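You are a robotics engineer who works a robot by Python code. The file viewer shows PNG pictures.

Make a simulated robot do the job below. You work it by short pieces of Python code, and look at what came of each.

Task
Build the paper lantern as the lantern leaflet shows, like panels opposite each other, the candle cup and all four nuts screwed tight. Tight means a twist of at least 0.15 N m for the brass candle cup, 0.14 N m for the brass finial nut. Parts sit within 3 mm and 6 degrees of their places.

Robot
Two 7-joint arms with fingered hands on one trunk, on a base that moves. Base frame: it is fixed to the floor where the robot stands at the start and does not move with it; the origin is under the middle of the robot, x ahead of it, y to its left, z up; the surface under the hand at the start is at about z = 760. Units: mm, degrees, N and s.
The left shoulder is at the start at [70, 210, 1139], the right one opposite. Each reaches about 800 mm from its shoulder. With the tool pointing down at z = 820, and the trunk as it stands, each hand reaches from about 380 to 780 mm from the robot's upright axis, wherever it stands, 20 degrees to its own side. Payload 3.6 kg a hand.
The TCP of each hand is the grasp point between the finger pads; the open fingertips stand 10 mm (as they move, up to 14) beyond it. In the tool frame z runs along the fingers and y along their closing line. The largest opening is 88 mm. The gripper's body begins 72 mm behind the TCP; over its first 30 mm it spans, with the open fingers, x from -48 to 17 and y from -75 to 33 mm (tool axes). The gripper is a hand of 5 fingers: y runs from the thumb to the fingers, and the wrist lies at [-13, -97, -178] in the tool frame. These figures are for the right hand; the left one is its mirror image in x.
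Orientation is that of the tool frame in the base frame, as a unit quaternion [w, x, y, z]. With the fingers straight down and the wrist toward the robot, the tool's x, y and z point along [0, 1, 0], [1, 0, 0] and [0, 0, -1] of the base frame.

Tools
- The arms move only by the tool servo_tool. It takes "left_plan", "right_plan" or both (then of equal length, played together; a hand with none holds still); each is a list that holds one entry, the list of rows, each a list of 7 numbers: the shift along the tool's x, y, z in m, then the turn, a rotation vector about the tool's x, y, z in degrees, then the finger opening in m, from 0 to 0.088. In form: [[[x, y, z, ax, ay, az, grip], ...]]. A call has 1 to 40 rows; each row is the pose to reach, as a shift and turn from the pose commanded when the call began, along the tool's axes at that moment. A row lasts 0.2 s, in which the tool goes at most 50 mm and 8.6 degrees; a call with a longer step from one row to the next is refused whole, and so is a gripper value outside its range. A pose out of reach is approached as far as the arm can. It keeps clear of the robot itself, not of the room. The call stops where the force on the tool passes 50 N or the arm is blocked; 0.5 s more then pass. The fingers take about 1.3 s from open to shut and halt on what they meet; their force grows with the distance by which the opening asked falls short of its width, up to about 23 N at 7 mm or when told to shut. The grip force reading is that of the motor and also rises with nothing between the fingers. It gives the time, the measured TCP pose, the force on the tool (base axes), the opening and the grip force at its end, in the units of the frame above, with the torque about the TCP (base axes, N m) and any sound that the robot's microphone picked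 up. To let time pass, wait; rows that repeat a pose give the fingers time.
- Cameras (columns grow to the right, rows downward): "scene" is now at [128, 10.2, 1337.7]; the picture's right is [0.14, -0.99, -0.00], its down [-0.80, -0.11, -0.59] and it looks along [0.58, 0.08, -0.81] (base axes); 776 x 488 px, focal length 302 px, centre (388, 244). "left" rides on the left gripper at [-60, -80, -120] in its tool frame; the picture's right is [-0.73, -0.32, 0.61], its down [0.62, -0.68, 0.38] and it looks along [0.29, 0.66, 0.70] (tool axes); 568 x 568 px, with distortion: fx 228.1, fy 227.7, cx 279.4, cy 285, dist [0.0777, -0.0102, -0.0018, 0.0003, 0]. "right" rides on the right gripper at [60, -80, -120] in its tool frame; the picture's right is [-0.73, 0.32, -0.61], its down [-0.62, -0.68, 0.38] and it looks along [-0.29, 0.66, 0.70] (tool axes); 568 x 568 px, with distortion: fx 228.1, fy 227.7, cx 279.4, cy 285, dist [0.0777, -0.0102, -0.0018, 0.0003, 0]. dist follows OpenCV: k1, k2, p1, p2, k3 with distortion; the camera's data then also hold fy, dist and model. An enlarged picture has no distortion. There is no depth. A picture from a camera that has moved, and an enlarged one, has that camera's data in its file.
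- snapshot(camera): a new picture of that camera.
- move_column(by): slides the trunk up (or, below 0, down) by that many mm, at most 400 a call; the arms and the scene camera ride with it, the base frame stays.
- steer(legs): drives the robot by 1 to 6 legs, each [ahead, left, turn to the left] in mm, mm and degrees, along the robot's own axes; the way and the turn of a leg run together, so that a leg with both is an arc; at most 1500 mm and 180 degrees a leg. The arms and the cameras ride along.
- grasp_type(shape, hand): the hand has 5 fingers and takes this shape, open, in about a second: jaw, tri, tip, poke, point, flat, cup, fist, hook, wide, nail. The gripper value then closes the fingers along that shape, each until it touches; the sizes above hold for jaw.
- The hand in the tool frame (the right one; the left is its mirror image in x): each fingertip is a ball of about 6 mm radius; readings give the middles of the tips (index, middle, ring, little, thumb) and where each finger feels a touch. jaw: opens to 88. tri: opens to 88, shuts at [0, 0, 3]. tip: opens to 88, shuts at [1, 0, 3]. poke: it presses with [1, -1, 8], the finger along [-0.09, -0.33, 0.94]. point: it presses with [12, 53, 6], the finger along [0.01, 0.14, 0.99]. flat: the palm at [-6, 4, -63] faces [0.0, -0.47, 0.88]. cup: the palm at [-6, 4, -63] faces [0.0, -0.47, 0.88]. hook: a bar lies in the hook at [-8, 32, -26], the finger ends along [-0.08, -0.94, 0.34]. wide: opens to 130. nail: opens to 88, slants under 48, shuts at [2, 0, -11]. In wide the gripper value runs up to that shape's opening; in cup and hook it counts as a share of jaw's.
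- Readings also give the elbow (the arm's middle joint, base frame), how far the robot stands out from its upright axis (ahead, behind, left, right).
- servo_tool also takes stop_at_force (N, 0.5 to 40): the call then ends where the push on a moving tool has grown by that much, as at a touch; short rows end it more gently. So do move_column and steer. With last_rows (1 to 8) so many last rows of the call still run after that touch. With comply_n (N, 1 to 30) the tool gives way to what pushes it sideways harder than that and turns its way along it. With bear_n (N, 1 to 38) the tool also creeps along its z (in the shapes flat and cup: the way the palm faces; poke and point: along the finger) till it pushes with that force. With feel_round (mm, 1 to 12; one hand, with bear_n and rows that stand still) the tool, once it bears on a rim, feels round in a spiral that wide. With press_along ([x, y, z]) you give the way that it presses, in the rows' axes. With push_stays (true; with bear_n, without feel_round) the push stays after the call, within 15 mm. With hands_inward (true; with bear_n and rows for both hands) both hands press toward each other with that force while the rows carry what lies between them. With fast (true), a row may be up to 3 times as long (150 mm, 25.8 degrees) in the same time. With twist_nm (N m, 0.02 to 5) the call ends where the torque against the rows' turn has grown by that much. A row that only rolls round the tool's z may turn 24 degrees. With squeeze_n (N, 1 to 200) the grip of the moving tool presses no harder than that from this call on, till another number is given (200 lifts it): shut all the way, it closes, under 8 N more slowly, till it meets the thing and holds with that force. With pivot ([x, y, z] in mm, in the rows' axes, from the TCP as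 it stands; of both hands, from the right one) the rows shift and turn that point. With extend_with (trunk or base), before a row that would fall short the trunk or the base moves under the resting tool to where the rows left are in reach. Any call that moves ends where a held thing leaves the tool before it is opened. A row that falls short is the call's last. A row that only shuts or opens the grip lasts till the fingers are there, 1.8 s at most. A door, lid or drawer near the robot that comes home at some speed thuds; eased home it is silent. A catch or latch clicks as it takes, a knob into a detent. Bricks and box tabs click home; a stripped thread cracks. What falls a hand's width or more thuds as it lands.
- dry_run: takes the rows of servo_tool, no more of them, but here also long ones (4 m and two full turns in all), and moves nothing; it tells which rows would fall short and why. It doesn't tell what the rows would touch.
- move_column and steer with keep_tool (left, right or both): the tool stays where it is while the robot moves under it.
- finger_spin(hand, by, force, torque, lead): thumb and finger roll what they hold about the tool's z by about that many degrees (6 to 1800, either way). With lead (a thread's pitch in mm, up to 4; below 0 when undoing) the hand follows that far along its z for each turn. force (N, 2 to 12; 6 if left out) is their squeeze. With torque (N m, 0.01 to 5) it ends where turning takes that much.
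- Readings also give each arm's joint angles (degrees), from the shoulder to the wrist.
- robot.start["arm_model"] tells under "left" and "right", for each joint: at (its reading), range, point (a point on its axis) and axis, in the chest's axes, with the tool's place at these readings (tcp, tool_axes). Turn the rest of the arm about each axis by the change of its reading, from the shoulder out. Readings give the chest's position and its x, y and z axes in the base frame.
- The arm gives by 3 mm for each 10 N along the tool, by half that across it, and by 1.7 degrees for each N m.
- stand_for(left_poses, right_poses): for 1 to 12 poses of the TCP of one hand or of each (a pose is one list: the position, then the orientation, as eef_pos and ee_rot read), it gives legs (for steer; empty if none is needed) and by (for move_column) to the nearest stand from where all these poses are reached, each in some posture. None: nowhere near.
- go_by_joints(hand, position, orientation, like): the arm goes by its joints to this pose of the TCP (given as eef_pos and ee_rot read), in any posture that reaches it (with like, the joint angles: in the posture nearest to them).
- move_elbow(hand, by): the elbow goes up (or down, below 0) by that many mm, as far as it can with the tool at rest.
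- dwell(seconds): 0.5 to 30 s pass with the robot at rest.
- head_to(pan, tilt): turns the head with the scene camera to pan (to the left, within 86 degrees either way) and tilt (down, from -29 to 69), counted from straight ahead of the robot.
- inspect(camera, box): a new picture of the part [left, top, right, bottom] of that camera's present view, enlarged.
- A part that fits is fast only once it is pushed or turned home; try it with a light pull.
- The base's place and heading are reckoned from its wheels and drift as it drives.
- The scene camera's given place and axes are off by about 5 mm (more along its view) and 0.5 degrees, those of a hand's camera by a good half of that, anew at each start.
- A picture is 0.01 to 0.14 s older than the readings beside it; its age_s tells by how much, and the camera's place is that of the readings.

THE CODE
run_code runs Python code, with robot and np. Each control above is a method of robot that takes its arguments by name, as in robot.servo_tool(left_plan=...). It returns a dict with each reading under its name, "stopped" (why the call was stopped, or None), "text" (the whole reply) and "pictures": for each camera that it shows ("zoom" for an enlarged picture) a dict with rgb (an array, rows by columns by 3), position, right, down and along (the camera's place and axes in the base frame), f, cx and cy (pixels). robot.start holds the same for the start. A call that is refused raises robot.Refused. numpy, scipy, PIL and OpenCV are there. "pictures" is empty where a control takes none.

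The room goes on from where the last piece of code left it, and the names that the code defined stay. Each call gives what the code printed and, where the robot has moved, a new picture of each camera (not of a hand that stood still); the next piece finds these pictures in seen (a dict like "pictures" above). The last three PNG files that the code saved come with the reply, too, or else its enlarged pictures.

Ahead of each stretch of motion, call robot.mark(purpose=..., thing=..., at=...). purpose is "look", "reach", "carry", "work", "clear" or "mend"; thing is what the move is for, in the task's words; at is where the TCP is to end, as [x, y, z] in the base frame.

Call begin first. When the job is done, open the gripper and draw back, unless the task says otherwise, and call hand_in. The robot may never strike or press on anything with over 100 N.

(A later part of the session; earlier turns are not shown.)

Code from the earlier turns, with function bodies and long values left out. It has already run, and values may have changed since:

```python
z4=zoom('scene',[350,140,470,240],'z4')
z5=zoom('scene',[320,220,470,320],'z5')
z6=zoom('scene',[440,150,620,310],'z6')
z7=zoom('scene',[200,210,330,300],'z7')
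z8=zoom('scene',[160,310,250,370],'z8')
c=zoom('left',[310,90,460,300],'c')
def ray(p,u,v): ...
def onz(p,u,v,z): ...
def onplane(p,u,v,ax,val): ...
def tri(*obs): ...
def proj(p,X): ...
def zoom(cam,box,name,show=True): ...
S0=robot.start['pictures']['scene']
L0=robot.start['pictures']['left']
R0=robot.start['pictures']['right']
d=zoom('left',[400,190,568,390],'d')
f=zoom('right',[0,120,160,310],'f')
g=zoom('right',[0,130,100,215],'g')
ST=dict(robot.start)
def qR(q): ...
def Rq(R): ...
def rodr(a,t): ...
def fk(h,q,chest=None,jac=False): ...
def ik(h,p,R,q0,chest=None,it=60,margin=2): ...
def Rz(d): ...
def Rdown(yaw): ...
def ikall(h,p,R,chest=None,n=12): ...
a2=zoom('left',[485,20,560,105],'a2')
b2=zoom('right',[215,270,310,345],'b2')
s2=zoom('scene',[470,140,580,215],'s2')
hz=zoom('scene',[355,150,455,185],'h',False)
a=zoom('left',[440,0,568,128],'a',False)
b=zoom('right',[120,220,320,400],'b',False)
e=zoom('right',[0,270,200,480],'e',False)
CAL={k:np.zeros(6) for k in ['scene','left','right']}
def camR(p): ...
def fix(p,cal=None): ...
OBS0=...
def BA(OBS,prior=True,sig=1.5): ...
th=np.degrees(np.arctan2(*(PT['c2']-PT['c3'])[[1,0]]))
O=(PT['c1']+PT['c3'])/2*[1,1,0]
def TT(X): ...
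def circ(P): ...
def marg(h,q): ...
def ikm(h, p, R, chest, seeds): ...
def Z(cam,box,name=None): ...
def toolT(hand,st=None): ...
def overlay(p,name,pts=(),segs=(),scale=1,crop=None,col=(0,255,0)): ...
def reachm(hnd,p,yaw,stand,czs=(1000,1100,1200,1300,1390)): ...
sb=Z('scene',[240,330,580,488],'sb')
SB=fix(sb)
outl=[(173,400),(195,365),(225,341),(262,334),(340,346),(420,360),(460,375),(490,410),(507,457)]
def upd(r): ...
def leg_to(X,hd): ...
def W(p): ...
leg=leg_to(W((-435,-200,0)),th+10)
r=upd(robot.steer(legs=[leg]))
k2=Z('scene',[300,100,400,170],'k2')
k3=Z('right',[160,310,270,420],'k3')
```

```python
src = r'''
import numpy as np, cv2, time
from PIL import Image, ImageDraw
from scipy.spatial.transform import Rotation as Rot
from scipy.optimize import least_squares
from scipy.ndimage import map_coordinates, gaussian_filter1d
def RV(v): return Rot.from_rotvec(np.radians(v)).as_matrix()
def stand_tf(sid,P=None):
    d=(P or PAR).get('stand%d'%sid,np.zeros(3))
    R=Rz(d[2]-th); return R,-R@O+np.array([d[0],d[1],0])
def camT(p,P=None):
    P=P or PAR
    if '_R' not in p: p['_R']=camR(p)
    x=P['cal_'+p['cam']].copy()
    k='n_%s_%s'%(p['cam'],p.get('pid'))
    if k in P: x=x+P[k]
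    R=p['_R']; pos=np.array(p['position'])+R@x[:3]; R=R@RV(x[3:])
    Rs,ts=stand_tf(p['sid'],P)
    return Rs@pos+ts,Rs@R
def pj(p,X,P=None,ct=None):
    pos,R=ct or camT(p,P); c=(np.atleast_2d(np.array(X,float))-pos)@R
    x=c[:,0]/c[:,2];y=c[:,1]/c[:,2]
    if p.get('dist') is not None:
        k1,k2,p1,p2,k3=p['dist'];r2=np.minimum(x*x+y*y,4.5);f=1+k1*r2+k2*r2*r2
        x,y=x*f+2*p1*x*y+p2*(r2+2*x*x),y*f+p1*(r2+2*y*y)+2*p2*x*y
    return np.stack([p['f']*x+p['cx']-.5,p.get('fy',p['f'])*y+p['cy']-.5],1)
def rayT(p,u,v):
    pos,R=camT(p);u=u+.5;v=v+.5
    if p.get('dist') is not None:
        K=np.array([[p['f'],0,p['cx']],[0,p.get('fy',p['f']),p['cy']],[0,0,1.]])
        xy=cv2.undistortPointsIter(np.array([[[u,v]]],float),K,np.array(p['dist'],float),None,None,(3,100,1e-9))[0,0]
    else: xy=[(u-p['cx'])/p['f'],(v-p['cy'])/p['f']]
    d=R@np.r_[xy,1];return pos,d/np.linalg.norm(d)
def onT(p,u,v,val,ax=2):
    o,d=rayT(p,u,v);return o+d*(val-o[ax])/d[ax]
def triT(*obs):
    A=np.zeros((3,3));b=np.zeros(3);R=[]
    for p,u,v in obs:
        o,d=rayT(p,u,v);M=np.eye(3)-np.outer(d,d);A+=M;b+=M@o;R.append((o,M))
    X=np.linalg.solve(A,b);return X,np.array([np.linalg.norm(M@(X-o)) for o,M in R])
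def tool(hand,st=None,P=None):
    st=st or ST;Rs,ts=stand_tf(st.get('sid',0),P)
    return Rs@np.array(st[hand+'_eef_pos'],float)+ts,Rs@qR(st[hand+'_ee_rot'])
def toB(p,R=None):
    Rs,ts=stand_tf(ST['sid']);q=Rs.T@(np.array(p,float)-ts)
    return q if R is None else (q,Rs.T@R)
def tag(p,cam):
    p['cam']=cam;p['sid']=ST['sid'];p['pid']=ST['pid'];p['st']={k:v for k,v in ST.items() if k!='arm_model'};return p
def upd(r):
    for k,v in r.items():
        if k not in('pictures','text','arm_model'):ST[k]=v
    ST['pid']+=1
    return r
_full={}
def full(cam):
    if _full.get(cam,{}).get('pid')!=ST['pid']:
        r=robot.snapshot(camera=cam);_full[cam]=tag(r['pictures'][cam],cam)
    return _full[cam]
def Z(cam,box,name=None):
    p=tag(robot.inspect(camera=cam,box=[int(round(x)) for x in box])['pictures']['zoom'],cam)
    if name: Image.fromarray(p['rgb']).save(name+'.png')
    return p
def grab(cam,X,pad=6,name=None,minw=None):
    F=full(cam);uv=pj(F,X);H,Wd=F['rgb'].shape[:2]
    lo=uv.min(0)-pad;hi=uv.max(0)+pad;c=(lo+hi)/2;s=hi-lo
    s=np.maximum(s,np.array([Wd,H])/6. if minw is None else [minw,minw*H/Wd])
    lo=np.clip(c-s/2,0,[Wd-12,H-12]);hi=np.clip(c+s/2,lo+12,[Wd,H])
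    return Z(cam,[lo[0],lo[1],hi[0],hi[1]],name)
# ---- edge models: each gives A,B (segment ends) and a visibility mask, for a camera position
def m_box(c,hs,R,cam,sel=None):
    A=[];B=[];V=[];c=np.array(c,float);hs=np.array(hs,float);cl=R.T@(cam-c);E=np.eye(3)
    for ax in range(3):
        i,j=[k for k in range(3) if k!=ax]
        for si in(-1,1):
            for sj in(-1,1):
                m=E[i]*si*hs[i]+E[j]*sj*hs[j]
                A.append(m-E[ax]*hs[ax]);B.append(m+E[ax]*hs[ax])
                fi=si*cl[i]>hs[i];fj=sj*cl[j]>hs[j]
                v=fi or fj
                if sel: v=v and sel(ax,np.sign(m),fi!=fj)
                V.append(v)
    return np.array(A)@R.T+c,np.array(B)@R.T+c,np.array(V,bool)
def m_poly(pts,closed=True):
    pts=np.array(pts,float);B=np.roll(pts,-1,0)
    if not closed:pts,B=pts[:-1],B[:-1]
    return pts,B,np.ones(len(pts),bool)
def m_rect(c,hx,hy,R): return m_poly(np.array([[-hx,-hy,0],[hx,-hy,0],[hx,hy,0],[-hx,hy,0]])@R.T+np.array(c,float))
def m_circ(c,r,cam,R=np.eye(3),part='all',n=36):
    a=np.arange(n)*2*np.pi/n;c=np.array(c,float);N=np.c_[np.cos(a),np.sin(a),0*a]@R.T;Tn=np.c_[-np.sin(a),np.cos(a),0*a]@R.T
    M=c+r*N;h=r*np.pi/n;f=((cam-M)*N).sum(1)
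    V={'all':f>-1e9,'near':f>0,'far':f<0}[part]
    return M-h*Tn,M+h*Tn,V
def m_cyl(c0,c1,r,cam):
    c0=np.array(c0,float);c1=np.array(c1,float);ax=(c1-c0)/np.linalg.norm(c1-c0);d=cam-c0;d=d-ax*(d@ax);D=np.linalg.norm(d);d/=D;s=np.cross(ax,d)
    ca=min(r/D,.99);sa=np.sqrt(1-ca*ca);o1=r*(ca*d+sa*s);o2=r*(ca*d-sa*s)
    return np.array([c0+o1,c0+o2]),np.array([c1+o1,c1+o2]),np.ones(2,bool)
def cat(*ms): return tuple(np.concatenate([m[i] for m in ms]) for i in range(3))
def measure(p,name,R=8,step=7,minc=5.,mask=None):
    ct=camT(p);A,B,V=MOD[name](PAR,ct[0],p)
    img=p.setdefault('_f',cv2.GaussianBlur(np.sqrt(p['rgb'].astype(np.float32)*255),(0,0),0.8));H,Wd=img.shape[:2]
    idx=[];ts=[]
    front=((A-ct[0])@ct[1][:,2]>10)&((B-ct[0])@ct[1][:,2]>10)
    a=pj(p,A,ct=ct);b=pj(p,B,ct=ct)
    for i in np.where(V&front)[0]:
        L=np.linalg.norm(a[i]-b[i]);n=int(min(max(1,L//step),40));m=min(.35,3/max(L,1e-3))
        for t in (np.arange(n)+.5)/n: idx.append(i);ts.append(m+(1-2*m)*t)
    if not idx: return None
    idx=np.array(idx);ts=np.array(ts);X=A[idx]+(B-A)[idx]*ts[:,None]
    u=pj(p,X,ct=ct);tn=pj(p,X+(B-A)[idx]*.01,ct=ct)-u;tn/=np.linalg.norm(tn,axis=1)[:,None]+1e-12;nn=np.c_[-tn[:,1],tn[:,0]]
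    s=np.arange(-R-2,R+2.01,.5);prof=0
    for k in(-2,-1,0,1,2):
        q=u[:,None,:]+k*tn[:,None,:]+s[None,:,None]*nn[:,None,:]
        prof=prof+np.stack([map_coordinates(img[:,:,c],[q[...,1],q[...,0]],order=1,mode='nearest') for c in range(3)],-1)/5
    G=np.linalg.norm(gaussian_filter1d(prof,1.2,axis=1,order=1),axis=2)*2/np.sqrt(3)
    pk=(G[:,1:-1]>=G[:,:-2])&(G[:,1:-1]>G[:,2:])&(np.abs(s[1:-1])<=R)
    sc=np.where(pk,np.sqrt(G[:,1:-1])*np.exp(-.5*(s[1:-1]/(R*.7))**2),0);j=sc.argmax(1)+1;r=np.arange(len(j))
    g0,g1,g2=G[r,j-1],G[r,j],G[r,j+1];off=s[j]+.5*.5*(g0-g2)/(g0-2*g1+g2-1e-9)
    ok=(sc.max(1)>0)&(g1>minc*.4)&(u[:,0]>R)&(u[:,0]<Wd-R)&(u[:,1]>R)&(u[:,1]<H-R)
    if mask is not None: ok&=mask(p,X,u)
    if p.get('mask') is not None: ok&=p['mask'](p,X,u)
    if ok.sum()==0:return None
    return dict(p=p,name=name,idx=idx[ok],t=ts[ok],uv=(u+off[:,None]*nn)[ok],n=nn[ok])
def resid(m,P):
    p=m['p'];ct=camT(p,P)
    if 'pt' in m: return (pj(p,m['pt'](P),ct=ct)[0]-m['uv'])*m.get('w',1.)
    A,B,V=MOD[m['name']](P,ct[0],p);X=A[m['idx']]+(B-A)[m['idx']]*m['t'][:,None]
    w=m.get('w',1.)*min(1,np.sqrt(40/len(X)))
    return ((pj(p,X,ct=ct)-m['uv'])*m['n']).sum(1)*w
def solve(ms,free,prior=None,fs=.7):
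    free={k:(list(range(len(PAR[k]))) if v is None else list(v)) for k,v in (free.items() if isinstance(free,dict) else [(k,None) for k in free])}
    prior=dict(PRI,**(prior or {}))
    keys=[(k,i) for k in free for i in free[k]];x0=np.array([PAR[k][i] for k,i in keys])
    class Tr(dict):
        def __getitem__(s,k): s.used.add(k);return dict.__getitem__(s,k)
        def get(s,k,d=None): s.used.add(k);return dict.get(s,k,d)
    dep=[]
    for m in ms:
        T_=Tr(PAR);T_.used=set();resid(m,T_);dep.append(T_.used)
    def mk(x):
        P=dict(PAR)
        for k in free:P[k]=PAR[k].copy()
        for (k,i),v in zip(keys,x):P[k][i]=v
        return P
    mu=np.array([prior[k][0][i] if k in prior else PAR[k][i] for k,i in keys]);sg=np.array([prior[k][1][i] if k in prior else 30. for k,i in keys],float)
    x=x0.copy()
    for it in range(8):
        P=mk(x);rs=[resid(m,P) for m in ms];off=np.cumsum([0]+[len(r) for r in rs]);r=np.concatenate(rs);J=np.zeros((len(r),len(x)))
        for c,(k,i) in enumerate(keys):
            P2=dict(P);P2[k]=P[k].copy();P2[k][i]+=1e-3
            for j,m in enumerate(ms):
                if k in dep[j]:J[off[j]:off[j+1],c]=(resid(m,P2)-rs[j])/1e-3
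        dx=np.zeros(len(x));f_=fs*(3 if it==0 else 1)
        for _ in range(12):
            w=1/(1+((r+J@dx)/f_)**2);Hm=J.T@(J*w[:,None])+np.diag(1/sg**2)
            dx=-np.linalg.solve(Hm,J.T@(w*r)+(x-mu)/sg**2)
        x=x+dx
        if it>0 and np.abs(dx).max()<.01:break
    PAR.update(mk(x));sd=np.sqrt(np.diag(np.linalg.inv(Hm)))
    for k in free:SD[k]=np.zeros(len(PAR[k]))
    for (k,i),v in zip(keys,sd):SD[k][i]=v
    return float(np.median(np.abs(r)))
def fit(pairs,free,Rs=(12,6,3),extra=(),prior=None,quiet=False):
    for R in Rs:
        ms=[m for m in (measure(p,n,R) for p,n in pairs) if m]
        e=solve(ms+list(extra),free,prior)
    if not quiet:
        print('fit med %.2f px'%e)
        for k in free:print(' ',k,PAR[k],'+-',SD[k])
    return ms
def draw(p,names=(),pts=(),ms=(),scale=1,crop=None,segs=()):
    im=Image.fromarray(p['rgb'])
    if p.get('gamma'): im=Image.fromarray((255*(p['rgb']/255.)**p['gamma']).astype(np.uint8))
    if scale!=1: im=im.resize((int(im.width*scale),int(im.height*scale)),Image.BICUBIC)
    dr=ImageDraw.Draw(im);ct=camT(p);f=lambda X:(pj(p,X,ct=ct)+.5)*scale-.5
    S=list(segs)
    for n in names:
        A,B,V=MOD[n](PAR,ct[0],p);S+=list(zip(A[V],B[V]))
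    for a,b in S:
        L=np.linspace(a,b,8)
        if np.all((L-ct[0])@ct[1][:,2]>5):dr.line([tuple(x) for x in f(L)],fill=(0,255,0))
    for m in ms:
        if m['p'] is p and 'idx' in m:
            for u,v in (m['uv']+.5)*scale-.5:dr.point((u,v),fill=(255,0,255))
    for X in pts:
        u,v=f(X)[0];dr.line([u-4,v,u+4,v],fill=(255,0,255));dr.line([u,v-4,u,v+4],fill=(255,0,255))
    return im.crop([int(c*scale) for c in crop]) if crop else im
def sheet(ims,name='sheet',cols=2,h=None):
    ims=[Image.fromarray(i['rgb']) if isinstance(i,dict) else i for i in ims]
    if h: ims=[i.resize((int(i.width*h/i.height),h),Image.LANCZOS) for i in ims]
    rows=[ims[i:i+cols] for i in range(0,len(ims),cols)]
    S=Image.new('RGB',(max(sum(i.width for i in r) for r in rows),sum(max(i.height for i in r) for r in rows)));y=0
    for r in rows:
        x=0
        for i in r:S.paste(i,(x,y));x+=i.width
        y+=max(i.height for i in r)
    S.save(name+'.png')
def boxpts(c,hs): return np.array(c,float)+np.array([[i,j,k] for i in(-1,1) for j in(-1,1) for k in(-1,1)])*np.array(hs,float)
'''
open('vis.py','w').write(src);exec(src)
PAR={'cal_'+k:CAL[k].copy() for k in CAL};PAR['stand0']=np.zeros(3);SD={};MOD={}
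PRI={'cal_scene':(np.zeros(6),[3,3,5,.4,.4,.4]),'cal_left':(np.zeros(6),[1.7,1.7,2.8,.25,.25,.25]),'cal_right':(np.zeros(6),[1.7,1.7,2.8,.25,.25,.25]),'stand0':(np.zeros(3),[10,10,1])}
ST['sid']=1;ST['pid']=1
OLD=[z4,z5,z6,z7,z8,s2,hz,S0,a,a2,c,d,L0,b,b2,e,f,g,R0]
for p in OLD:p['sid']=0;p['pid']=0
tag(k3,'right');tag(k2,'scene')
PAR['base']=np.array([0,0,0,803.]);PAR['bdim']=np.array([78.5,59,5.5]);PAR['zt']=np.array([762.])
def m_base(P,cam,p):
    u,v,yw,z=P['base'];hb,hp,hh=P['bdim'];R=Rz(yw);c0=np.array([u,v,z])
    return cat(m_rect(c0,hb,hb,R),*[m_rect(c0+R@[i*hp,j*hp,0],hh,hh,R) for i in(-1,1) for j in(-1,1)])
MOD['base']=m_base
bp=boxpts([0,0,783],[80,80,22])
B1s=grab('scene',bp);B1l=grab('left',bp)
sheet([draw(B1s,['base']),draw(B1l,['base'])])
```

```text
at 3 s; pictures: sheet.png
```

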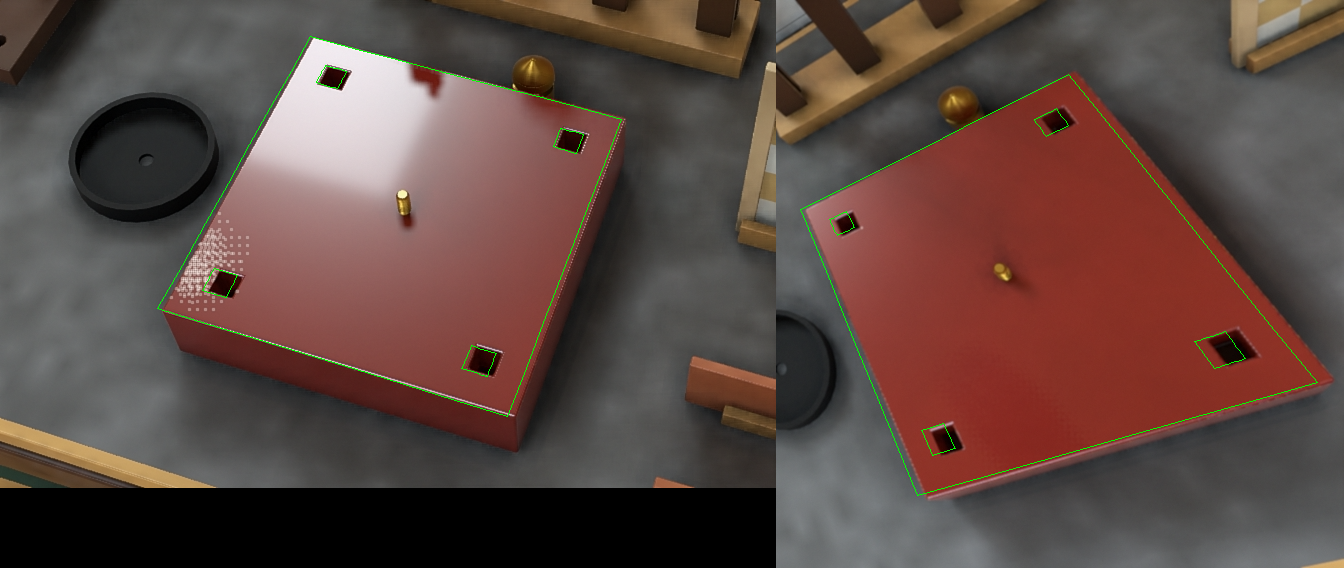

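```python
PAR['pdim']=np.array([9.5,936.,777.])
for i,v in enumerate([63,8.5,-46,-100.4]):
    PAR['post%d'%i]=np.array([166.,v,0,0,0])   # u,v,yaw,tilt about u,tilt about v
    def mk(i):
        def f_(P,cam,p):
            u,v,yw,ta,tb=P['post%d'%i];hw,zt_,zb=P['pdim'];R=RV([ta,tb,0])@Rz(yw);c0=np.array([u,v,zb]);hh=(zt_-zb)/2
            sel=lambda ax,s,sil:(ax==2 and sil) or (ax!=2 and s[2]>0 and (s[0]<0 or s[1]>0))
            return cat(m_box(c0+R@[0,0,hh],[hw,hw,hh],R,cam,sel),m_cyl(c0+R@[0,0,2*hh+3],c0+R@[0,0,2*hh+15],3,cam))
        return f_
    MOD['post%d'%i]=mk(i);PRI['post%d'%i]=(PAR['post%d'%i].copy(),[5,5,1,.5,.5])
PAR['rdim']=np.array([54,3,37.]);PAR['ndim']=np.array([54,3,115.])
def mkboard(nm,dim):
    def f_(P,cam,p):
        u,v,yw,ln=P[nm];hl_,ht,H=P[dim];R=Rz(yw)@RV([0,ln,0]);c0=np.array([u,v,P['zt'][0]])
        sel=lambda ax,s,sil:sil and not(ax!=2 and s[2]<0)
        return m_box(c0+R@[0,0,H/2],[ht,hl_,H/2],R,cam,sel)
    return f_
for nm,u,v in [('rail0',-31,-192),('rail1',-86,-192),('rail2',-31,-359),('rail3',-86,-359)]:
    PAR[nm]=np.array([u,v,0,0.]);MOD[nm]=mkboard(nm,'rdim');PRI[nm]=(PAR[nm].copy(),[5,5,2,2])
for nm,u,v in [('pan0',165,-194),('pan1',65,-195),('pan2',165,-359),('pan3',65,-359)]:
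    PAR[nm]=np.array([u,v,0,2.]);MOD[nm]=mkboard(nm,'ndim');PRI[nm]=(PAR[nm].copy(),[5,5,2,3])
PAR['dish']=np.array([9,141.,762]);PAR['ddim']=np.array([32,29,16,3.7,4])
def m_dish(P,cam,p):
    c0=P['dish'];ro,ri,H,rh,tf=P['ddim']
    return cat(m_circ(c0+[0,0,H],ro,cam,part='far'),m_circ(c0,ro,cam,part='near'),m_circ(c0+[0,0,H],ri,cam,part='near'),m_circ(c0+[0,0,tf],rh,cam,n=12,part='near'))
MOD['dish']=m_dish
P1s=grab('scene',boxpts([166,-18,865],[15,100,95]));P1l=grab('left',boxpts([166,-18,865],[15,100,95]));P1r=grab('right',boxpts([166,-50,865],[15,70,95]))
N1s=grab('scene',boxpts([118,-277,820],[60,140,60]));N1l=grab('left',boxpts([118,-195,820],[60,60,60]));N1r=grab('right',boxpts([118,-277,820],[60,140,60]))
RL1s=grab('scene',boxpts([-58,-277,780],[35,140,20]));RL1r=grab('right',boxpts([-31,-359,780],[10,60,20]))
D1s=grab('scene',boxpts([9,141,770],[35,35,10]));D1l=grab('left',boxpts([9,141,770],[35,35,10]))
posts=['post%d'%i for i in range(4)];pans=['pan%d'%i for i in range(4)];rails=['rail%d'%i for i in range(4)]
sheet([draw(P1s,posts),draw(P1l,posts),draw(N1s,pans),draw(N1r,pans)],'s1')
sheet([draw(RL1s,rails),draw(RL1r,rails),draw(D1s,['dish']),draw(D1l,['dish'])],'s2')
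```

```text
at 3 s; pictures: s1.png, s2.png
```

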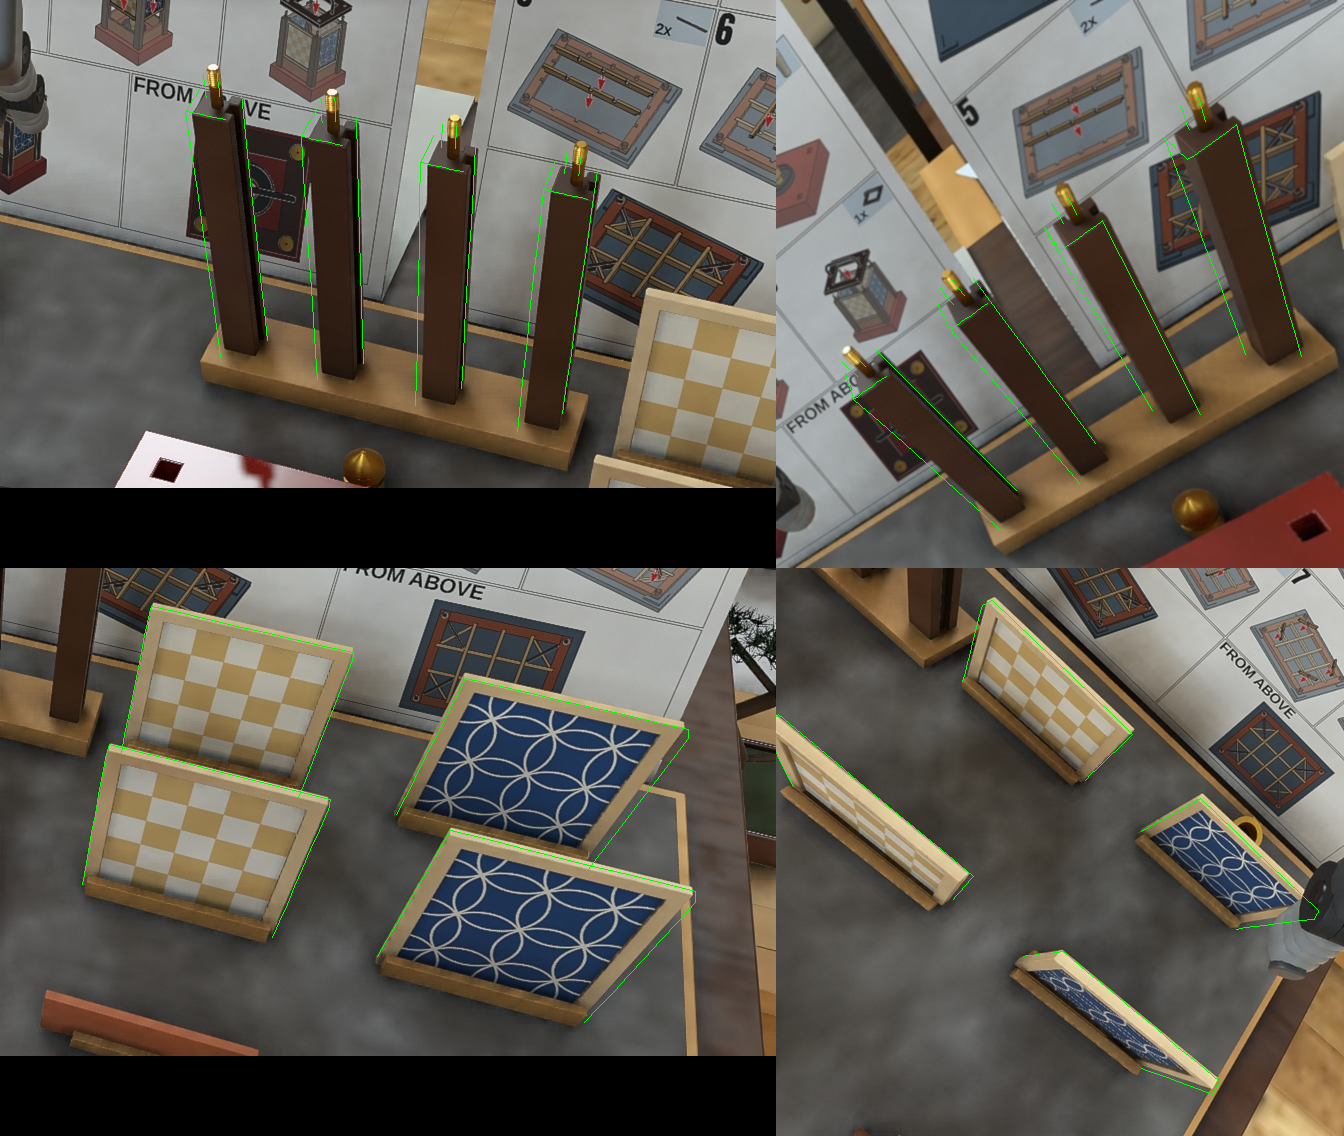

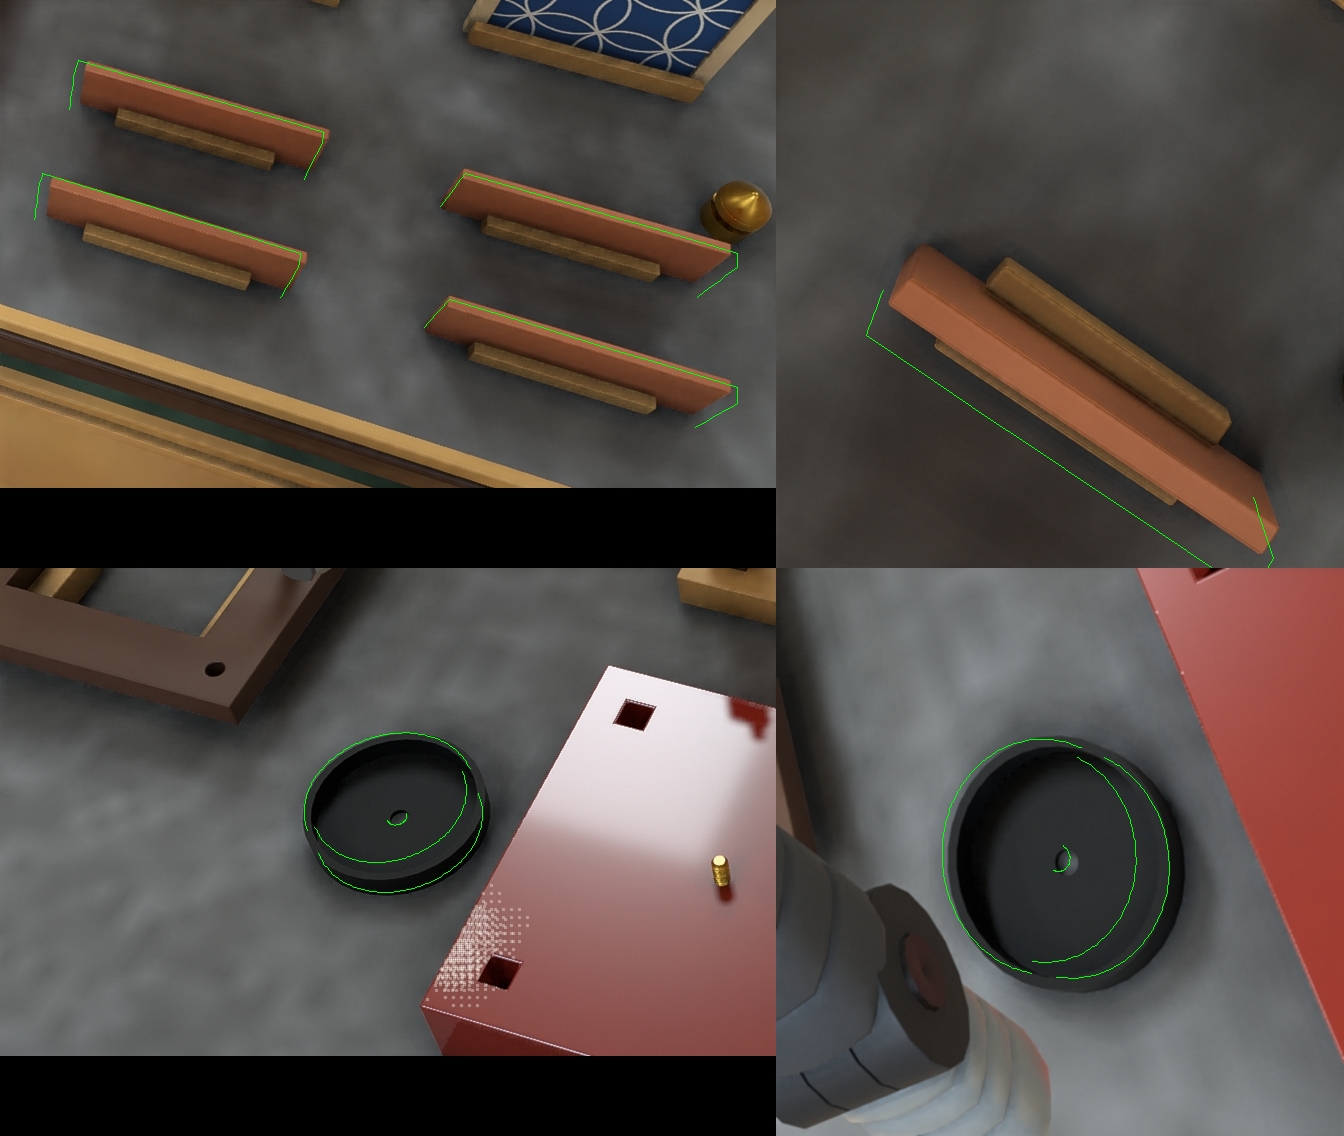

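```python
OBS={k:list(v) for k,v in OBS0.items() if k not in('footR','panTR','c1','c2','c3','footL')}
add={'h1':[(B1s,335,77),(B1l,70,223)],'h2':[(B1s,572,141),(B1l,281,120)],'h3':[(B1s,484,361),(B1l,458,347),(z5,656,336)],'h4':[(B1s,225,284),(B1l,169,439),(z5,373,388)],
'stud':[(B1l,224,269),(B1s,403,194)],'p1':[(P1s,212,68),(P1l,72,353)],'p2':[(P1s,332,93),(P1l,172,275)],'p3':[(P1s,455,119),(P1l,288,189)],'p4':[(P1s,580,145),(P1l,419,89)],
'n1':[(k3,234,261)],'n2':[(k3,307,329)],'n3':[(k3,188,281)],'n4':[(k3,259,347)],'n5':[(k3,150,299)],'n6':[(k3,217,362)],'n7':[(k3,281,423)],'l2':[(k3,512,134)]}
for k,v in add.items():OBS.setdefault(k,[]).extend(v)
PM=[]
for k,v in OBS.items():
    PAR['pt_'+k]=triT(*v)[0]
    for p,u,v_ in v:PM.append(dict(p=p,pt=(lambda P,k=k:P['pt_'+k]),uv=np.array([u,v_],float),w=.5))
CALK=['cal_scene','cal_left','cal_right','stand0'];PTK=['pt_'+k for k in OBS]
print(solve(PM,CALK+PTK,fs=2))
for k in CALK+PTK:print(k,PAR[k],SD[k])
```

```text
0.32001048836072954
cal_scene [ 3.77  0.06 -1.78 -0.12  0.18 -0.38] [1.81 2.05 2.74 0.2  0.17 0.17]
cal_left [-1.17  0.59  0.61  0.1   0.16  0.02] [1.36 1.37 1.88 0.17 0.17 0.16]
cal_right [-0.3   0.31  1.28 -0.07 -0.27  0.15] [1.5  1.38 1.89 0.19 0.17 0.17]
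stand0 [-0.84 -4.51  0.81] [0.87 1.57 0.09]
pt_p1 [164.22  60.87 954.46] [2.76 2.08 2.74]
pt_p2 [165.19   6.65 954.53] [2.48 1.82 2.58]
pt_p3 [166.04 -47.99 954.1 ] [2.43 1.62 2.56]
pt_p4 [ 166.36 -102.23  954.19] [2.47 1.52 2.59]
pt_h1 [ 56.86  55.78 805.47] [2.24 2.18 3.84]
pt_h2 [ 58.2  -61.48 804.41] [2.06 1.71 3.64]
pt_stud [ -1.03  -3.28 816.39] [1.93 1.88 3.58]
pt_dish [  5.83 137.04 767.99] [2.44 2.69 4.89]
pt_nutB [102.96 -26.02 795.07] [2.33 1.86 3.85]
pt_n1 [ 168.43 -325.48  857.29] [2.5  2.19 3.56]
pt_n2 [ 168.25 -354.96  858.37] [2.52 2.39 3.63]
pt_n3 [ 166.75 -325.22  823.86] [2.45 2.23 3.66]
pt_n4 [ 167.42 -355.82  823.33] [2.47 2.43 3.72]
pt_n5 [ 165.18 -325.11  790.41] [2.47 2.3  3.92]
pt_n6 [ 165.79 -355.96  789.87] [2.49 2.49 3.99]
pt_n7 [ 166.11 -385.9   789.9 ] [2.52 2.72 4.05]
pt_l1 [ 282.25 -295.04  828.1 ] [3.73 3.09 4.16]
pt_l2 [ 284.05 -381.55  827.35] [3.31 2.79 3.92]
pt_h3 [-60.6  -62.19 808.15] [1.86 1.71 3.82]
pt_h4 [-60.75  54.74 806.79] [1.97 2.2  3.92]
at 3 s; pictures: none, as the robot has not moved
```

```python
PAR['base']=np.array([-1.5,-3.3,-.7,806.]);PAR['zt'][0]=764
for i in range(4):PAR['post%d'%i][:2]=PAR['pt_p%d'%(i+1)][:2]
PAR['dish']=np.array([6,137.5,764]);PAR['ddim']=np.array([32.5,29.5,14,3.7,3])
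pairs=[(p,'base') for p in [z5,d,e,B1s,B1l]]+[(p,n) for p in [z4,c,P1s,P1l] for n in posts]+[(f,n) for n in posts[1:]]+[(P1r,n) for n in posts[2:]]
free={k:None for k in CALK+PTK+['base','bdim']+posts};free['pdim']=[0,1]
ms=fit(pairs,free,Rs=(8,4,3),extra=PM,quiet=True)
for k in CALK+['base','bdim','pdim']+posts:print(k,PAR[k],SD[k])
PAR['rail0'][:2]=[-29,-195];PAR['rail1'][:2]=[-84,-195];PAR['rail2'][:2]=[-27,-358];PAR['rail3'][:2]=[-82,-358]
pairs2=[(p,n) for p in [z6,N1s,N1r,b] for n in pans]+[(k3,'pan2'),(b2,'pan2'),(a,'pan2'),(a,'pan0'),(N1l,'pan0'),(N1l,'pan1')]+[(p,n) for p in [z6,RL1s] for n in rails]+[(e,'rail0'),(e,'rail1'),(RL1r,'rail2')]+[(p,'dish') for p in [z5,d,D1s,D1l]]
fr2={k:None for k in pans+rails+['rdim','ndim','ddim']};fr2['dish']=[0,1]
ms2=fit(pairs2,fr2,Rs=(14,8,4,3))
sheet([draw(P1s,posts),draw(B1l,['base']),draw(N1s,pans),draw(N1r,pans)],'s1')
sheet([draw(RL1s,rails),draw(RL1r,rails),draw(D1s,['dish']),draw(D1l,['dish'])],'s2')
```

```text
cal_scene [ 2.83  1.02 -5.92 -0.06  0.3  -0.61] [1.35 1.56 2.29 0.1  0.1  0.12]
cal_left [-1.1   2.6   0.06  0.27 -0.   -0.23] [1.18 1.24 1.55 0.11 0.09 0.11]
cal_right [ 0.99 -0.18 -0.15 -0.02  0.14  0.2 ] [1.33 1.2  1.57 0.14 0.09 0.12]
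stand0 [-1.12 -1.74  0.56] [0.64 1.02 0.04]
base [  0.11  -2.5    0.53 801.41] [1.32 1.27 0.15 2.63]
bdim [79.34 59.33  5.32] [0.44 0.34 0.08]
pdim [  8.91 931.97 777.  ] [0.05 2.09 0.  ]
post0 [168.72  62.89   1.75  -0.19  -0.18] [1.69 1.55 0.47 0.09 0.15]
post1 [169.07   7.49   1.26  -0.24  -0.17] [1.66 1.37 0.42 0.08 0.12]
post2 [169.83 -47.92  -0.29  -0.3   -0.2 ] [1.63 1.25 0.4  0.08 0.11]
post3 [ 171.85 -104.17   -0.11   -0.69   -0.74] [1.61 1.2  0.44 0.08 0.1 ]
fit med 0.39 px
  pan0 [ 164.98 -194.84    1.05    2.54] +- [0.2  0.09 0.11 0.11]
  pan1 [  60.8  -195.32    0.58    3.48] +- [0.31 0.1  0.11 0.16]
  pan2 [ 167.11 -357.28    0.09    2.47] +- [0.12 0.08 0.08 0.07]
  pan3 [  63.57 -358.09    0.82    3.1 ] +- [0.33 0.15 0.13 0.18]
  rail0 [ -30.08 -195.84    0.56    1.36] +- [0.46 0.14 0.11 0.78]
  rail1 [ -85.38 -196.37    0.56   -0.24] +- [0.45 0.14 0.11 0.75]
  rail2 [ -26.72 -359.11    0.1    -0.23] +- [0.25 0.11 0.08 0.42]
  rail3 [ -84.   -358.89    0.6     0.75] +- [0.43 0.22 0.11 0.71]
  rdim [53.07  2.26 35.65] +- [0.08 0.07 0.2 ]
  ndim [ 53.31   1.94 117.4 ] +- [0.06 0.09 0.12]
  ddim [34.5  30.15  5.23  3.63  2.42] +- [0.08 0.11 0.29 0.31 0.84]
  dish [  6.93 139.43 764.  ] +- [0.09 0.08 0.  ]
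at 3 s; pictures: s1.png, s2.png
```

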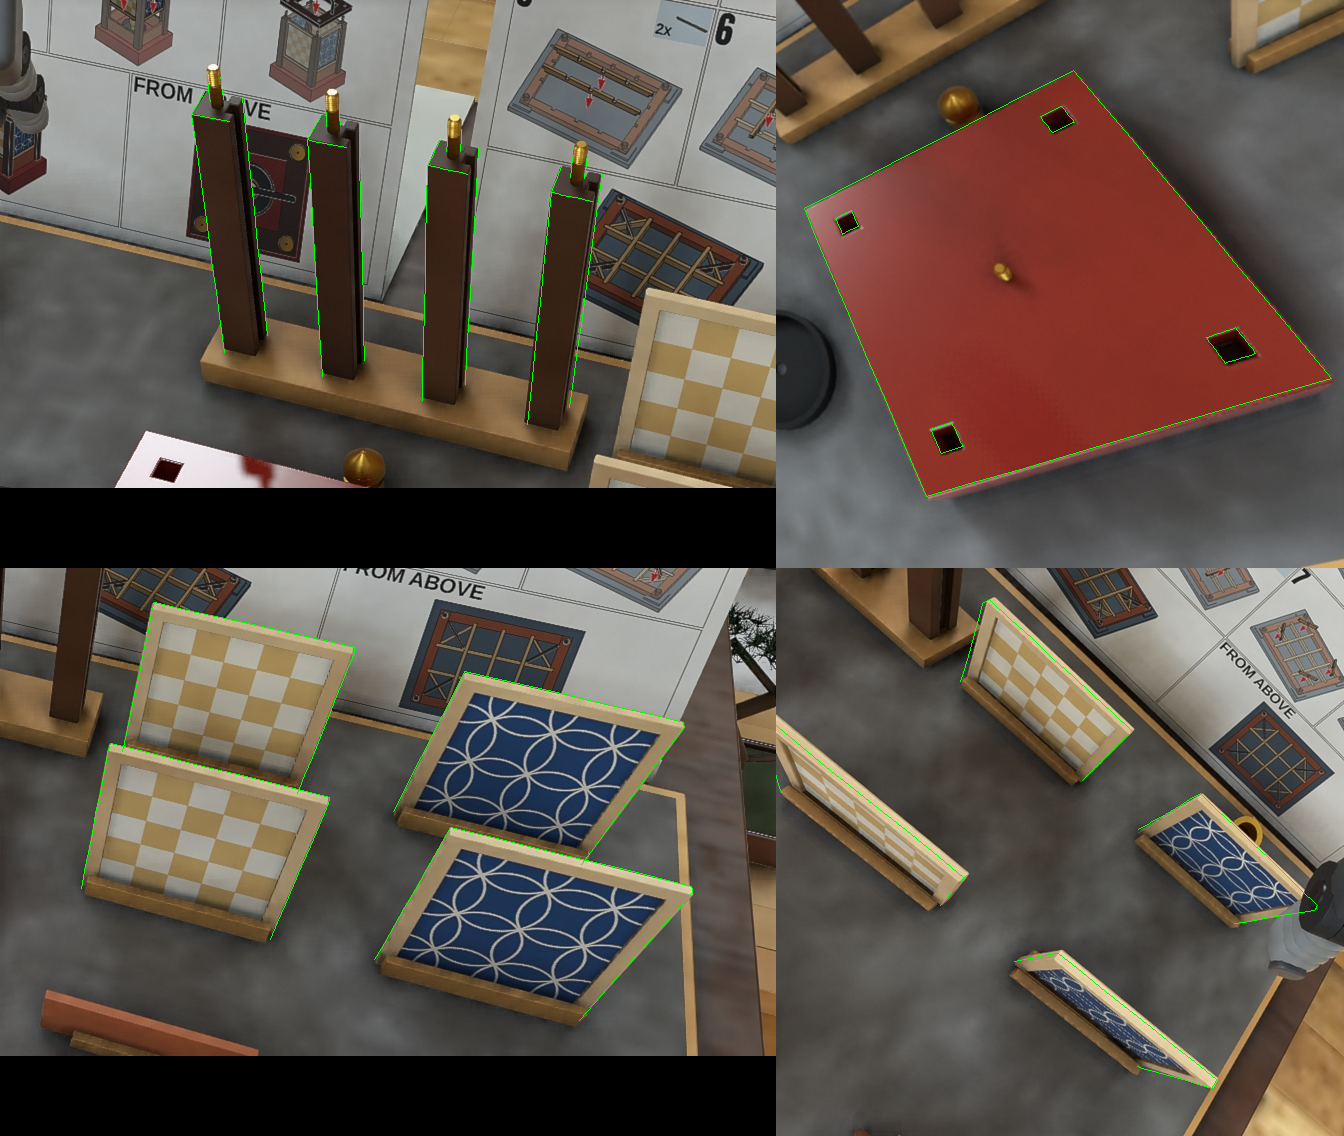

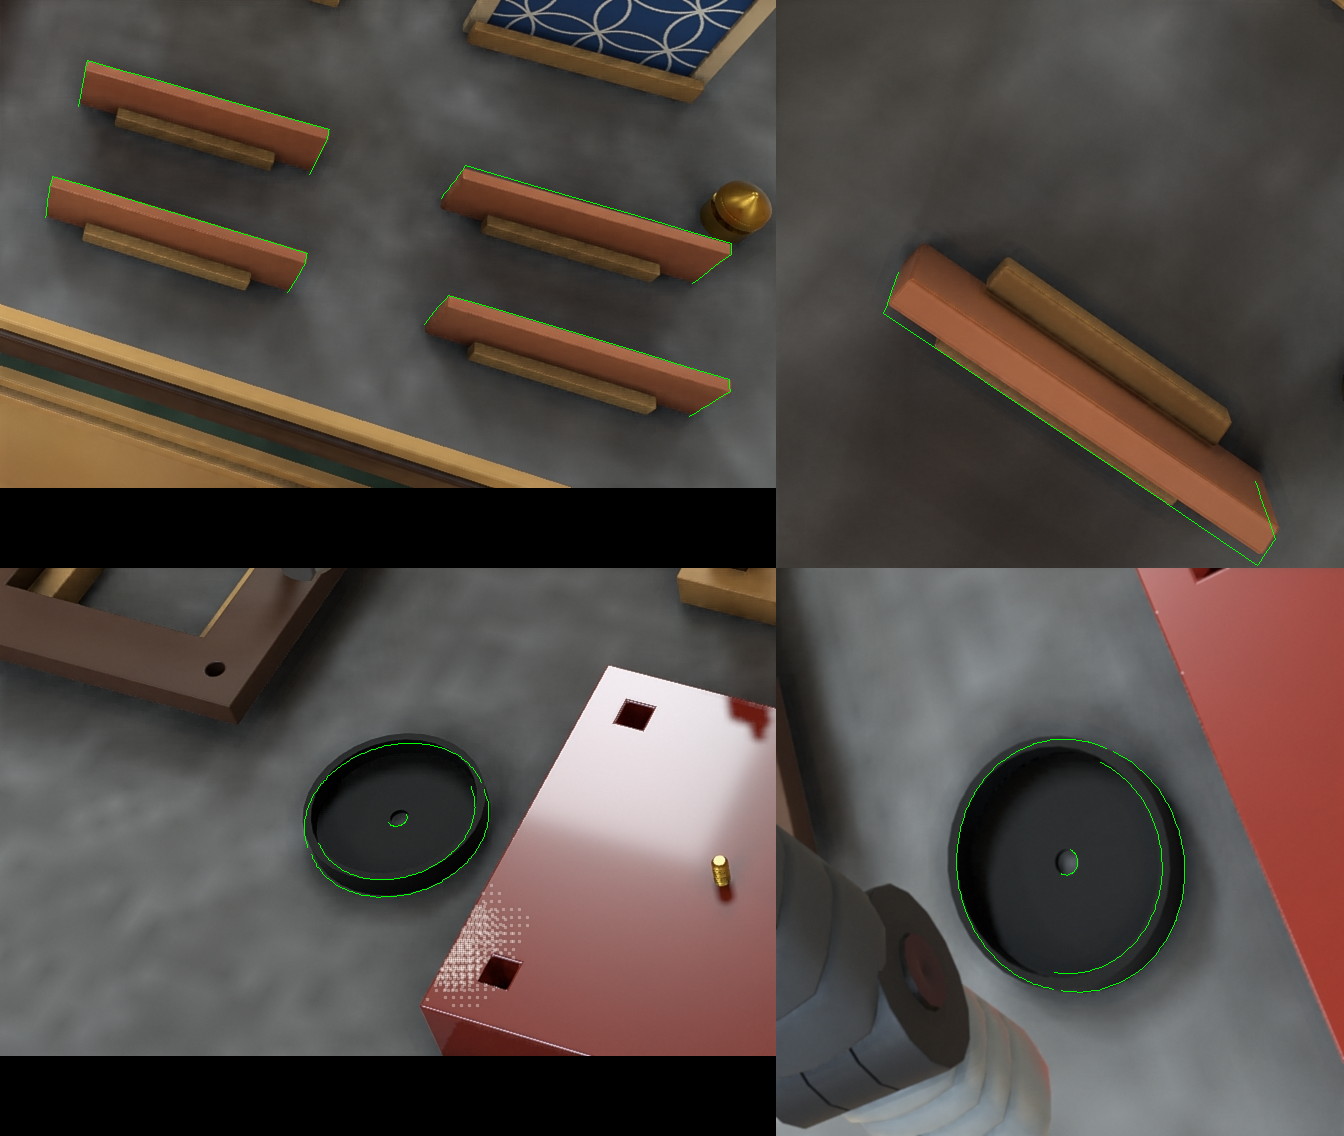

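```python
for hnd,pp in [('left',[(L0,robot.start),(B1l,B1l['st'])]),('right',[(R0,robot.start),(RL1r,RL1r['st'])])]:
    for p,st in pp:
        R=qR(st[hnd+'_ee_rot']);print(hnd,R.T@(p['position']-np.array(st[hnd+'_eef_pos'])),(R.T@camR(p)).ravel().round(4).tolist(),st[hnd+'_ee_rot'])
src2=r'''
from scipy.spatial.transform import Slerp
from scipy.ndimage import gaussian_filter1d
def plan(hand,wps,v=36.,w=6.5,rnd=12.,n=None,start=None,nmin=2):
    """wps: (position, orientation or yaw or None, opening in mm or None) in the table frame; gives poses for rows"""
    p0,R0_=start or tool(hand);P=[p0];Rs=[R0_];G=[GRIP[hand]]
    for p,R,g in wps:
        P.append(P[-1] if p is None else np.array(p,float));Rs.append(Rs[-1] if R is None else (Rdown(R) if np.isscalar(R) else R));G.append(G[-1] if g is None else g)
    P=np.array(P);rv=[np.zeros(3)]
    for a,b in zip(Rs[:-1],Rs[1:]):
        d=Rot.from_matrix(b@a.T).as_rotvec();rv.append(d)
    L=np.array([max(np.linalg.norm(P[i+1]-P[i])/v,np.degrees(np.linalg.norm(rv[i+1]))/w,1e-3) for i in range(len(P)-1)]);S=np.r_[0,np.cumsum(L)]
    s=np.linspace(0,S[-1],801);X=np.stack([np.interp(s,S,P[:,k]) for k in range(3)],1)
    if len(P)>2 and rnd>0:
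        sg=min(rnd/v/S[-1]*800,200);pad=800
        Xe=np.r_[2*X[0]-X[:0:-1],X,2*X[-1]-X[-2::-1]];X=gaussian_filter1d(Xe,sg,axis=0)[pad:pad+801]
    N=n or int(max(nmin,np.ceil(S[-1]+1.5)))
    ta=min(1.5,N/2.);t=np.linspace(0,N,2001);vel=np.minimum(1,np.minimum(t,N-t)/ta);c=np.r_[0,np.cumsum((vel[1:]+vel[:-1])/2)];c/=c[-1]
    out=[]
    for sk in np.interp(np.arange(1,N+1),t,c)*S[-1]:
        i=min(np.searchsorted(S,sk,side='right')-1,len(L)-1);fr=(sk-S[i])/L[i]
        out.append((np.array([np.interp(sk,s,X[:,k]) for k in range(3)]),Rot.from_rotvec(rv[i+1]*fr).as_matrix()@Rs[i],G[i]+(G[i+1]-G[i])*fr))
    return out
def rows(hand,poses,start=None):
    p0,R0_=start or tool(hand)
    return [[float(x) for x in np.r_[R0_.T@(p-p0)/1000,np.degrees(Rot.from_matrix(R0_.T@R).as_rotvec()),min(max(g,0),88)/1000]] for p,R,g in poses]
def yawof(R): return np.degrees(np.arctan2(R[1,1],R[0,1]))
def rep(r,hands=('left','right')):
    print('t',r.get('time_s'),'stopped:',r.get('stopped'))
    known=('time_s','left_','right_','trunk travel','robot x','stands out','chest','head pan')
    for l in r['text'].split('\n'):
        if l.strip() and not l.startswith(known):print('  >',l)
    for h in hands:
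        p,R=tool(h);Rs,_=stand_tf(ST['sid'])
        print(' ',h,'T',p,'yaw %.1f'%yawof(R),'z',R[:,2].round(3).tolist(),'F',Rs@np.array(ST[h+'_wrist_force']),'M',Rs@np.array(ST[h+'_moment']),'w',ST[h+'_width'],'gf',ST[h+'_gripper_force'],'q',ST[h+'_joint angles'],'chest z',ST['chest position'][2])
        for k in r:
            if k.startswith(h) and k.split('_',1)[1] not in('eef_pos','ee_rot','wrist_force','moment','width','gripper_force','shape','fingertips','joint angles','elbow'):print('    ',k,r[k])
def mark(purpose,thing,at): robot.mark(purpose=purpose,thing=thing,at=[float(x) for x in toB(at)])
def servo(rws,**kw):
    r=upd(robot.servo_tool(**{h+'_plan':[v] for h,v in rws.items()},**kw))
    for h,v in rws.items():GRIP[h]=v[-1][6]*1000
    rep(r,list(rws));return r
def both(pl):
    N=max(len(plan(h,*a[:1],**(a[1] if len(a)>1 else {}))) for h,a in pl.items())
    return {h:plan(h,a[0],n=N,**(a[1] if len(a)>1 else {})) for h,a in pl.items()}
def go(hand,wps,hold=0,kw={},**k):
    ps=plan(hand,wps,**k);ps+=ps[-1:]*hold
    return servo({hand:rows(hand,ps)},**kw)
def run(pp,**kw): return servo({h:rows(h,ps) for h,ps in pp.items()},**kw)
def dry(pp):
    r=robot.dry_run(**{h+'_plan':[rows(h,ps)] for h,ps in pp.items()});print('dry:',r['text']);return r
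def step(hand,d=(0,0,0),rot=(0,0,0),g=None,n=1,hold=0,**kw):
    """relative move: d and rot in table axes"""
    p,R=tool(hand);g=GRIP[hand] if g is None else g
    rw=[[float(x) for x in np.r_[R.T@np.array(d,float)*k/n/1000,R.T@np.array(rot,float)*k/n,g/1000]] for k in range(1,n+1)]
    return servo({hand:rw+rw[-1:]*hold},**kw)
def shape(hand,s):
    r=upd(robot.grasp_type(shape=s,hand=hand));GRIP[hand]=88.;rep(r,[hand]);print(ST[hand+'_fingertips']);return r
'''
open('mot.py','w').write(src2);exec(src2)
GRIP={'left':88.,'right':88.}
print(tool('left'),tool('right'))
pl={'left':([((7,137,850),0,None)],),'right':([((205,-365,915),85,46)],)}
pp=both(pl);print(len(pp['left']));dry(pp)
dry({'right':plan('right',[((205,-365,915),85,46),((205,-365,785),85,46)])})
dry({'left':plan('left',[((7,137,850),0,None),((7,137,775),0,None),((7,137,835),0,None),((0,0,835),0,None),((0,0,815),0,None)])})
```

```text
left [ -59.07  -79.07 -120.1 ] [-0.7243, 0.6247, 0.2916, -0.3226, -0.6809, 0.6575, 0.6093, 0.3822, 0.6948] [0.0, 0.707, 0.707, -0.001]
left [ -61.63  -79.99 -121.33] [-0.7262, 0.6237, 0.2892, -0.3237, -0.6814, 0.6565, 0.6065, 0.3831, 0.6967] [-0.001, 0.503, 0.864, -0.001]
right [  59.5   -81.64 -120.57] [-0.7262, -0.6233, -0.29, 0.3224, -0.6814, 0.6571, -0.6072, 0.3837, 0.6958] [-0.001, 0.707, 0.707, -0.001]
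right [  59.7   -79.03 -119.9 ] [-0.7268, -0.6217, -0.292, 0.3224, -0.6842, 0.6542, -0.6064, 0.3813, 0.6977] [0.0, 0.503, 0.864, 0.0]
(array([ -33.25,   50.14, 1046.4 ]), array([[-0.18,  0.98, -0.  ],
       [ 0.98,  0.18,  0.  ],
       [ 0.  , -0.  , -1.  ]])) (array([ 129.22, -301.22, 1091.8 ]), array([[-0.18,  0.98,  0.  ],
       [ 0.98,  0.18,  0.  ],
       [ 0.  ,  0.  , -1.  ]]))
14
dry: every row is in reach
left fingertips at the last pose, as now bent (base frame): [[464.0, 136.0, 849.0], [460.0, 150.0, 848.0], [456.0, 163.0, 851.0], [449.0, 174.0, 867.0], [369.0, 108.0, 850.0]]
right fingertips at the last pose, as now bent (base frame): [[750.0, -236.0, 914.0], [764.0, -231.0, 913.0], [777.0, -228.0, 916.0], [790.0, -227.0, 932.0], [780.0, -331.0, 915.0]]
dry: every row is in reach
right fingertips at the last pose, as now bent (base frame): [[750.0, -236.0, 784.0], [764.0, -232.0, 783.0], [777.0, -228.0, 786.0], [790.0, -227.0, 802.0], [780.0, -331.0, 785.0]]
dry: every row is in reach
left fingertips at the last pose, as now bent (base frame): [[503.0, 5.0, 814.0], [499.0, 18.0, 813.0], [495.0, 31.0, 816.0], [488.0, 43.0, 832.0], [408.0, -24.0, 815.0]]
at 3 s; pictures: scene
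```

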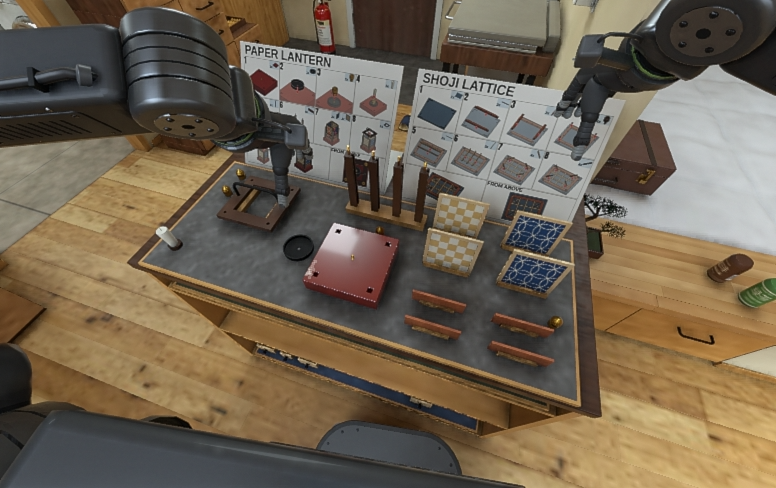

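```python
src3=r'''
CMD={};LOG=[]
def cmd(hand): return CMD.get(hand) or tool(hand)
def plan0(hand,wps,start=None,**k): return _plan(hand,wps,start=start or cmd(hand),**k)
def rows(hand,poses,start=None):
    p0,R0_=start or cmd(hand)
    return [[float(x) for x in np.r_[R0_.T@(p-p0)/1000,np.degrees(Rot.from_matrix(R0_.T@R).as_rotvec()),min(max(g,0),88)/1000]] for p,R,g in poses]
def servo(rws,**kw):
    c0={h:cmd(h) for h in rws}
    r=upd(robot.servo_tool(**{h+'_plan':[v] for h,v in rws.items()},**kw))
    rep(r,list(rws))
    for h,v in rws.items():
        GRIP[h]=v[-1][6]*1000;p0,R0_=c0[h];l=np.array(v[-1])
        c=(p0+R0_@l[:3]*1000,R0_@RV(l[3:6]));p,R=tool(h)
        if r.get('stopped') or any(k in kw for k in('bear_n','comply_n','pivot')): CMD[h]=(p,R)
        else:
            CMD[h]=c;e=np.r_[p-c[0],np.degrees(Rot.from_matrix(R@c[1].T).as_rotvec())];LOG.append((h,e));print('   read-cmd',e)
    return r
def step(hand,d=(0,0,0),rot=(0,0,0),g=None,n=1,hold=0,**kw):
    p,R=cmd(hand);g=GRIP[hand] if g is None else g
    rw=[[float(x) for x in np.r_[R.T@np.array(d,float)*k/n/1000,R.T@np.array(rot,float)*k/n,g/1000]] for k in range(1,n+1)]
    return servo({hand:rw+rw[-1:]*hold},**kw)
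'''
_plan=plan;exec(src3);plan=plan0;open('mot.py','a').write('\n_plan=plan\n'+src3+'\nplan=plan0\n')
mark('reach','drip dish',(7,138,775))
shape('left','tri')
r=go('left',[((7,138,845),0,None)])
```

```text
t 3.7 stopped: None
  left T [ -32.58   50.54 1047.4 ] yaw 10.2 z [-0.002, -0.001, -1.0] F [-0.07 -0.5  -0.2 ] M [-0.02  0.03  0.  ] w 86.4 gf 0.2 q [115.8, 60.9, -98.8, 135.2, 72.8, -81.0, 76.1] chest z 1139.6
[[-7.3, 49.0, 1.8], [7.0, 49.7, 3.1], [20.9, -5.5, -43.6], [30.4, -7.6, -45.8], [0.0, -50.0, 1.0]]
t 6.6 stopped: None
  > left joints allow a turn about the tool's z of: [20.0, -120.0]
  left T [  7.15 136.52 844.6 ] yaw 0.1 z [0.003, 0.002, -1.0] F [-0.5   0.07  0.7 ] M [ 0.02 -0.02  0.  ] w 86.4 gf 0.1 q [91.6, 68.0, -115.3, 118.6, 43.5, -45.5, 62.4] chest z 1142.5
Traceback (most recent call last):
  File "code23", line 28, in <module>
    r=go('left',[((7,138,845),0,None)])
IndexError: list index out of range
at 7 s; pictures: scene, left
```

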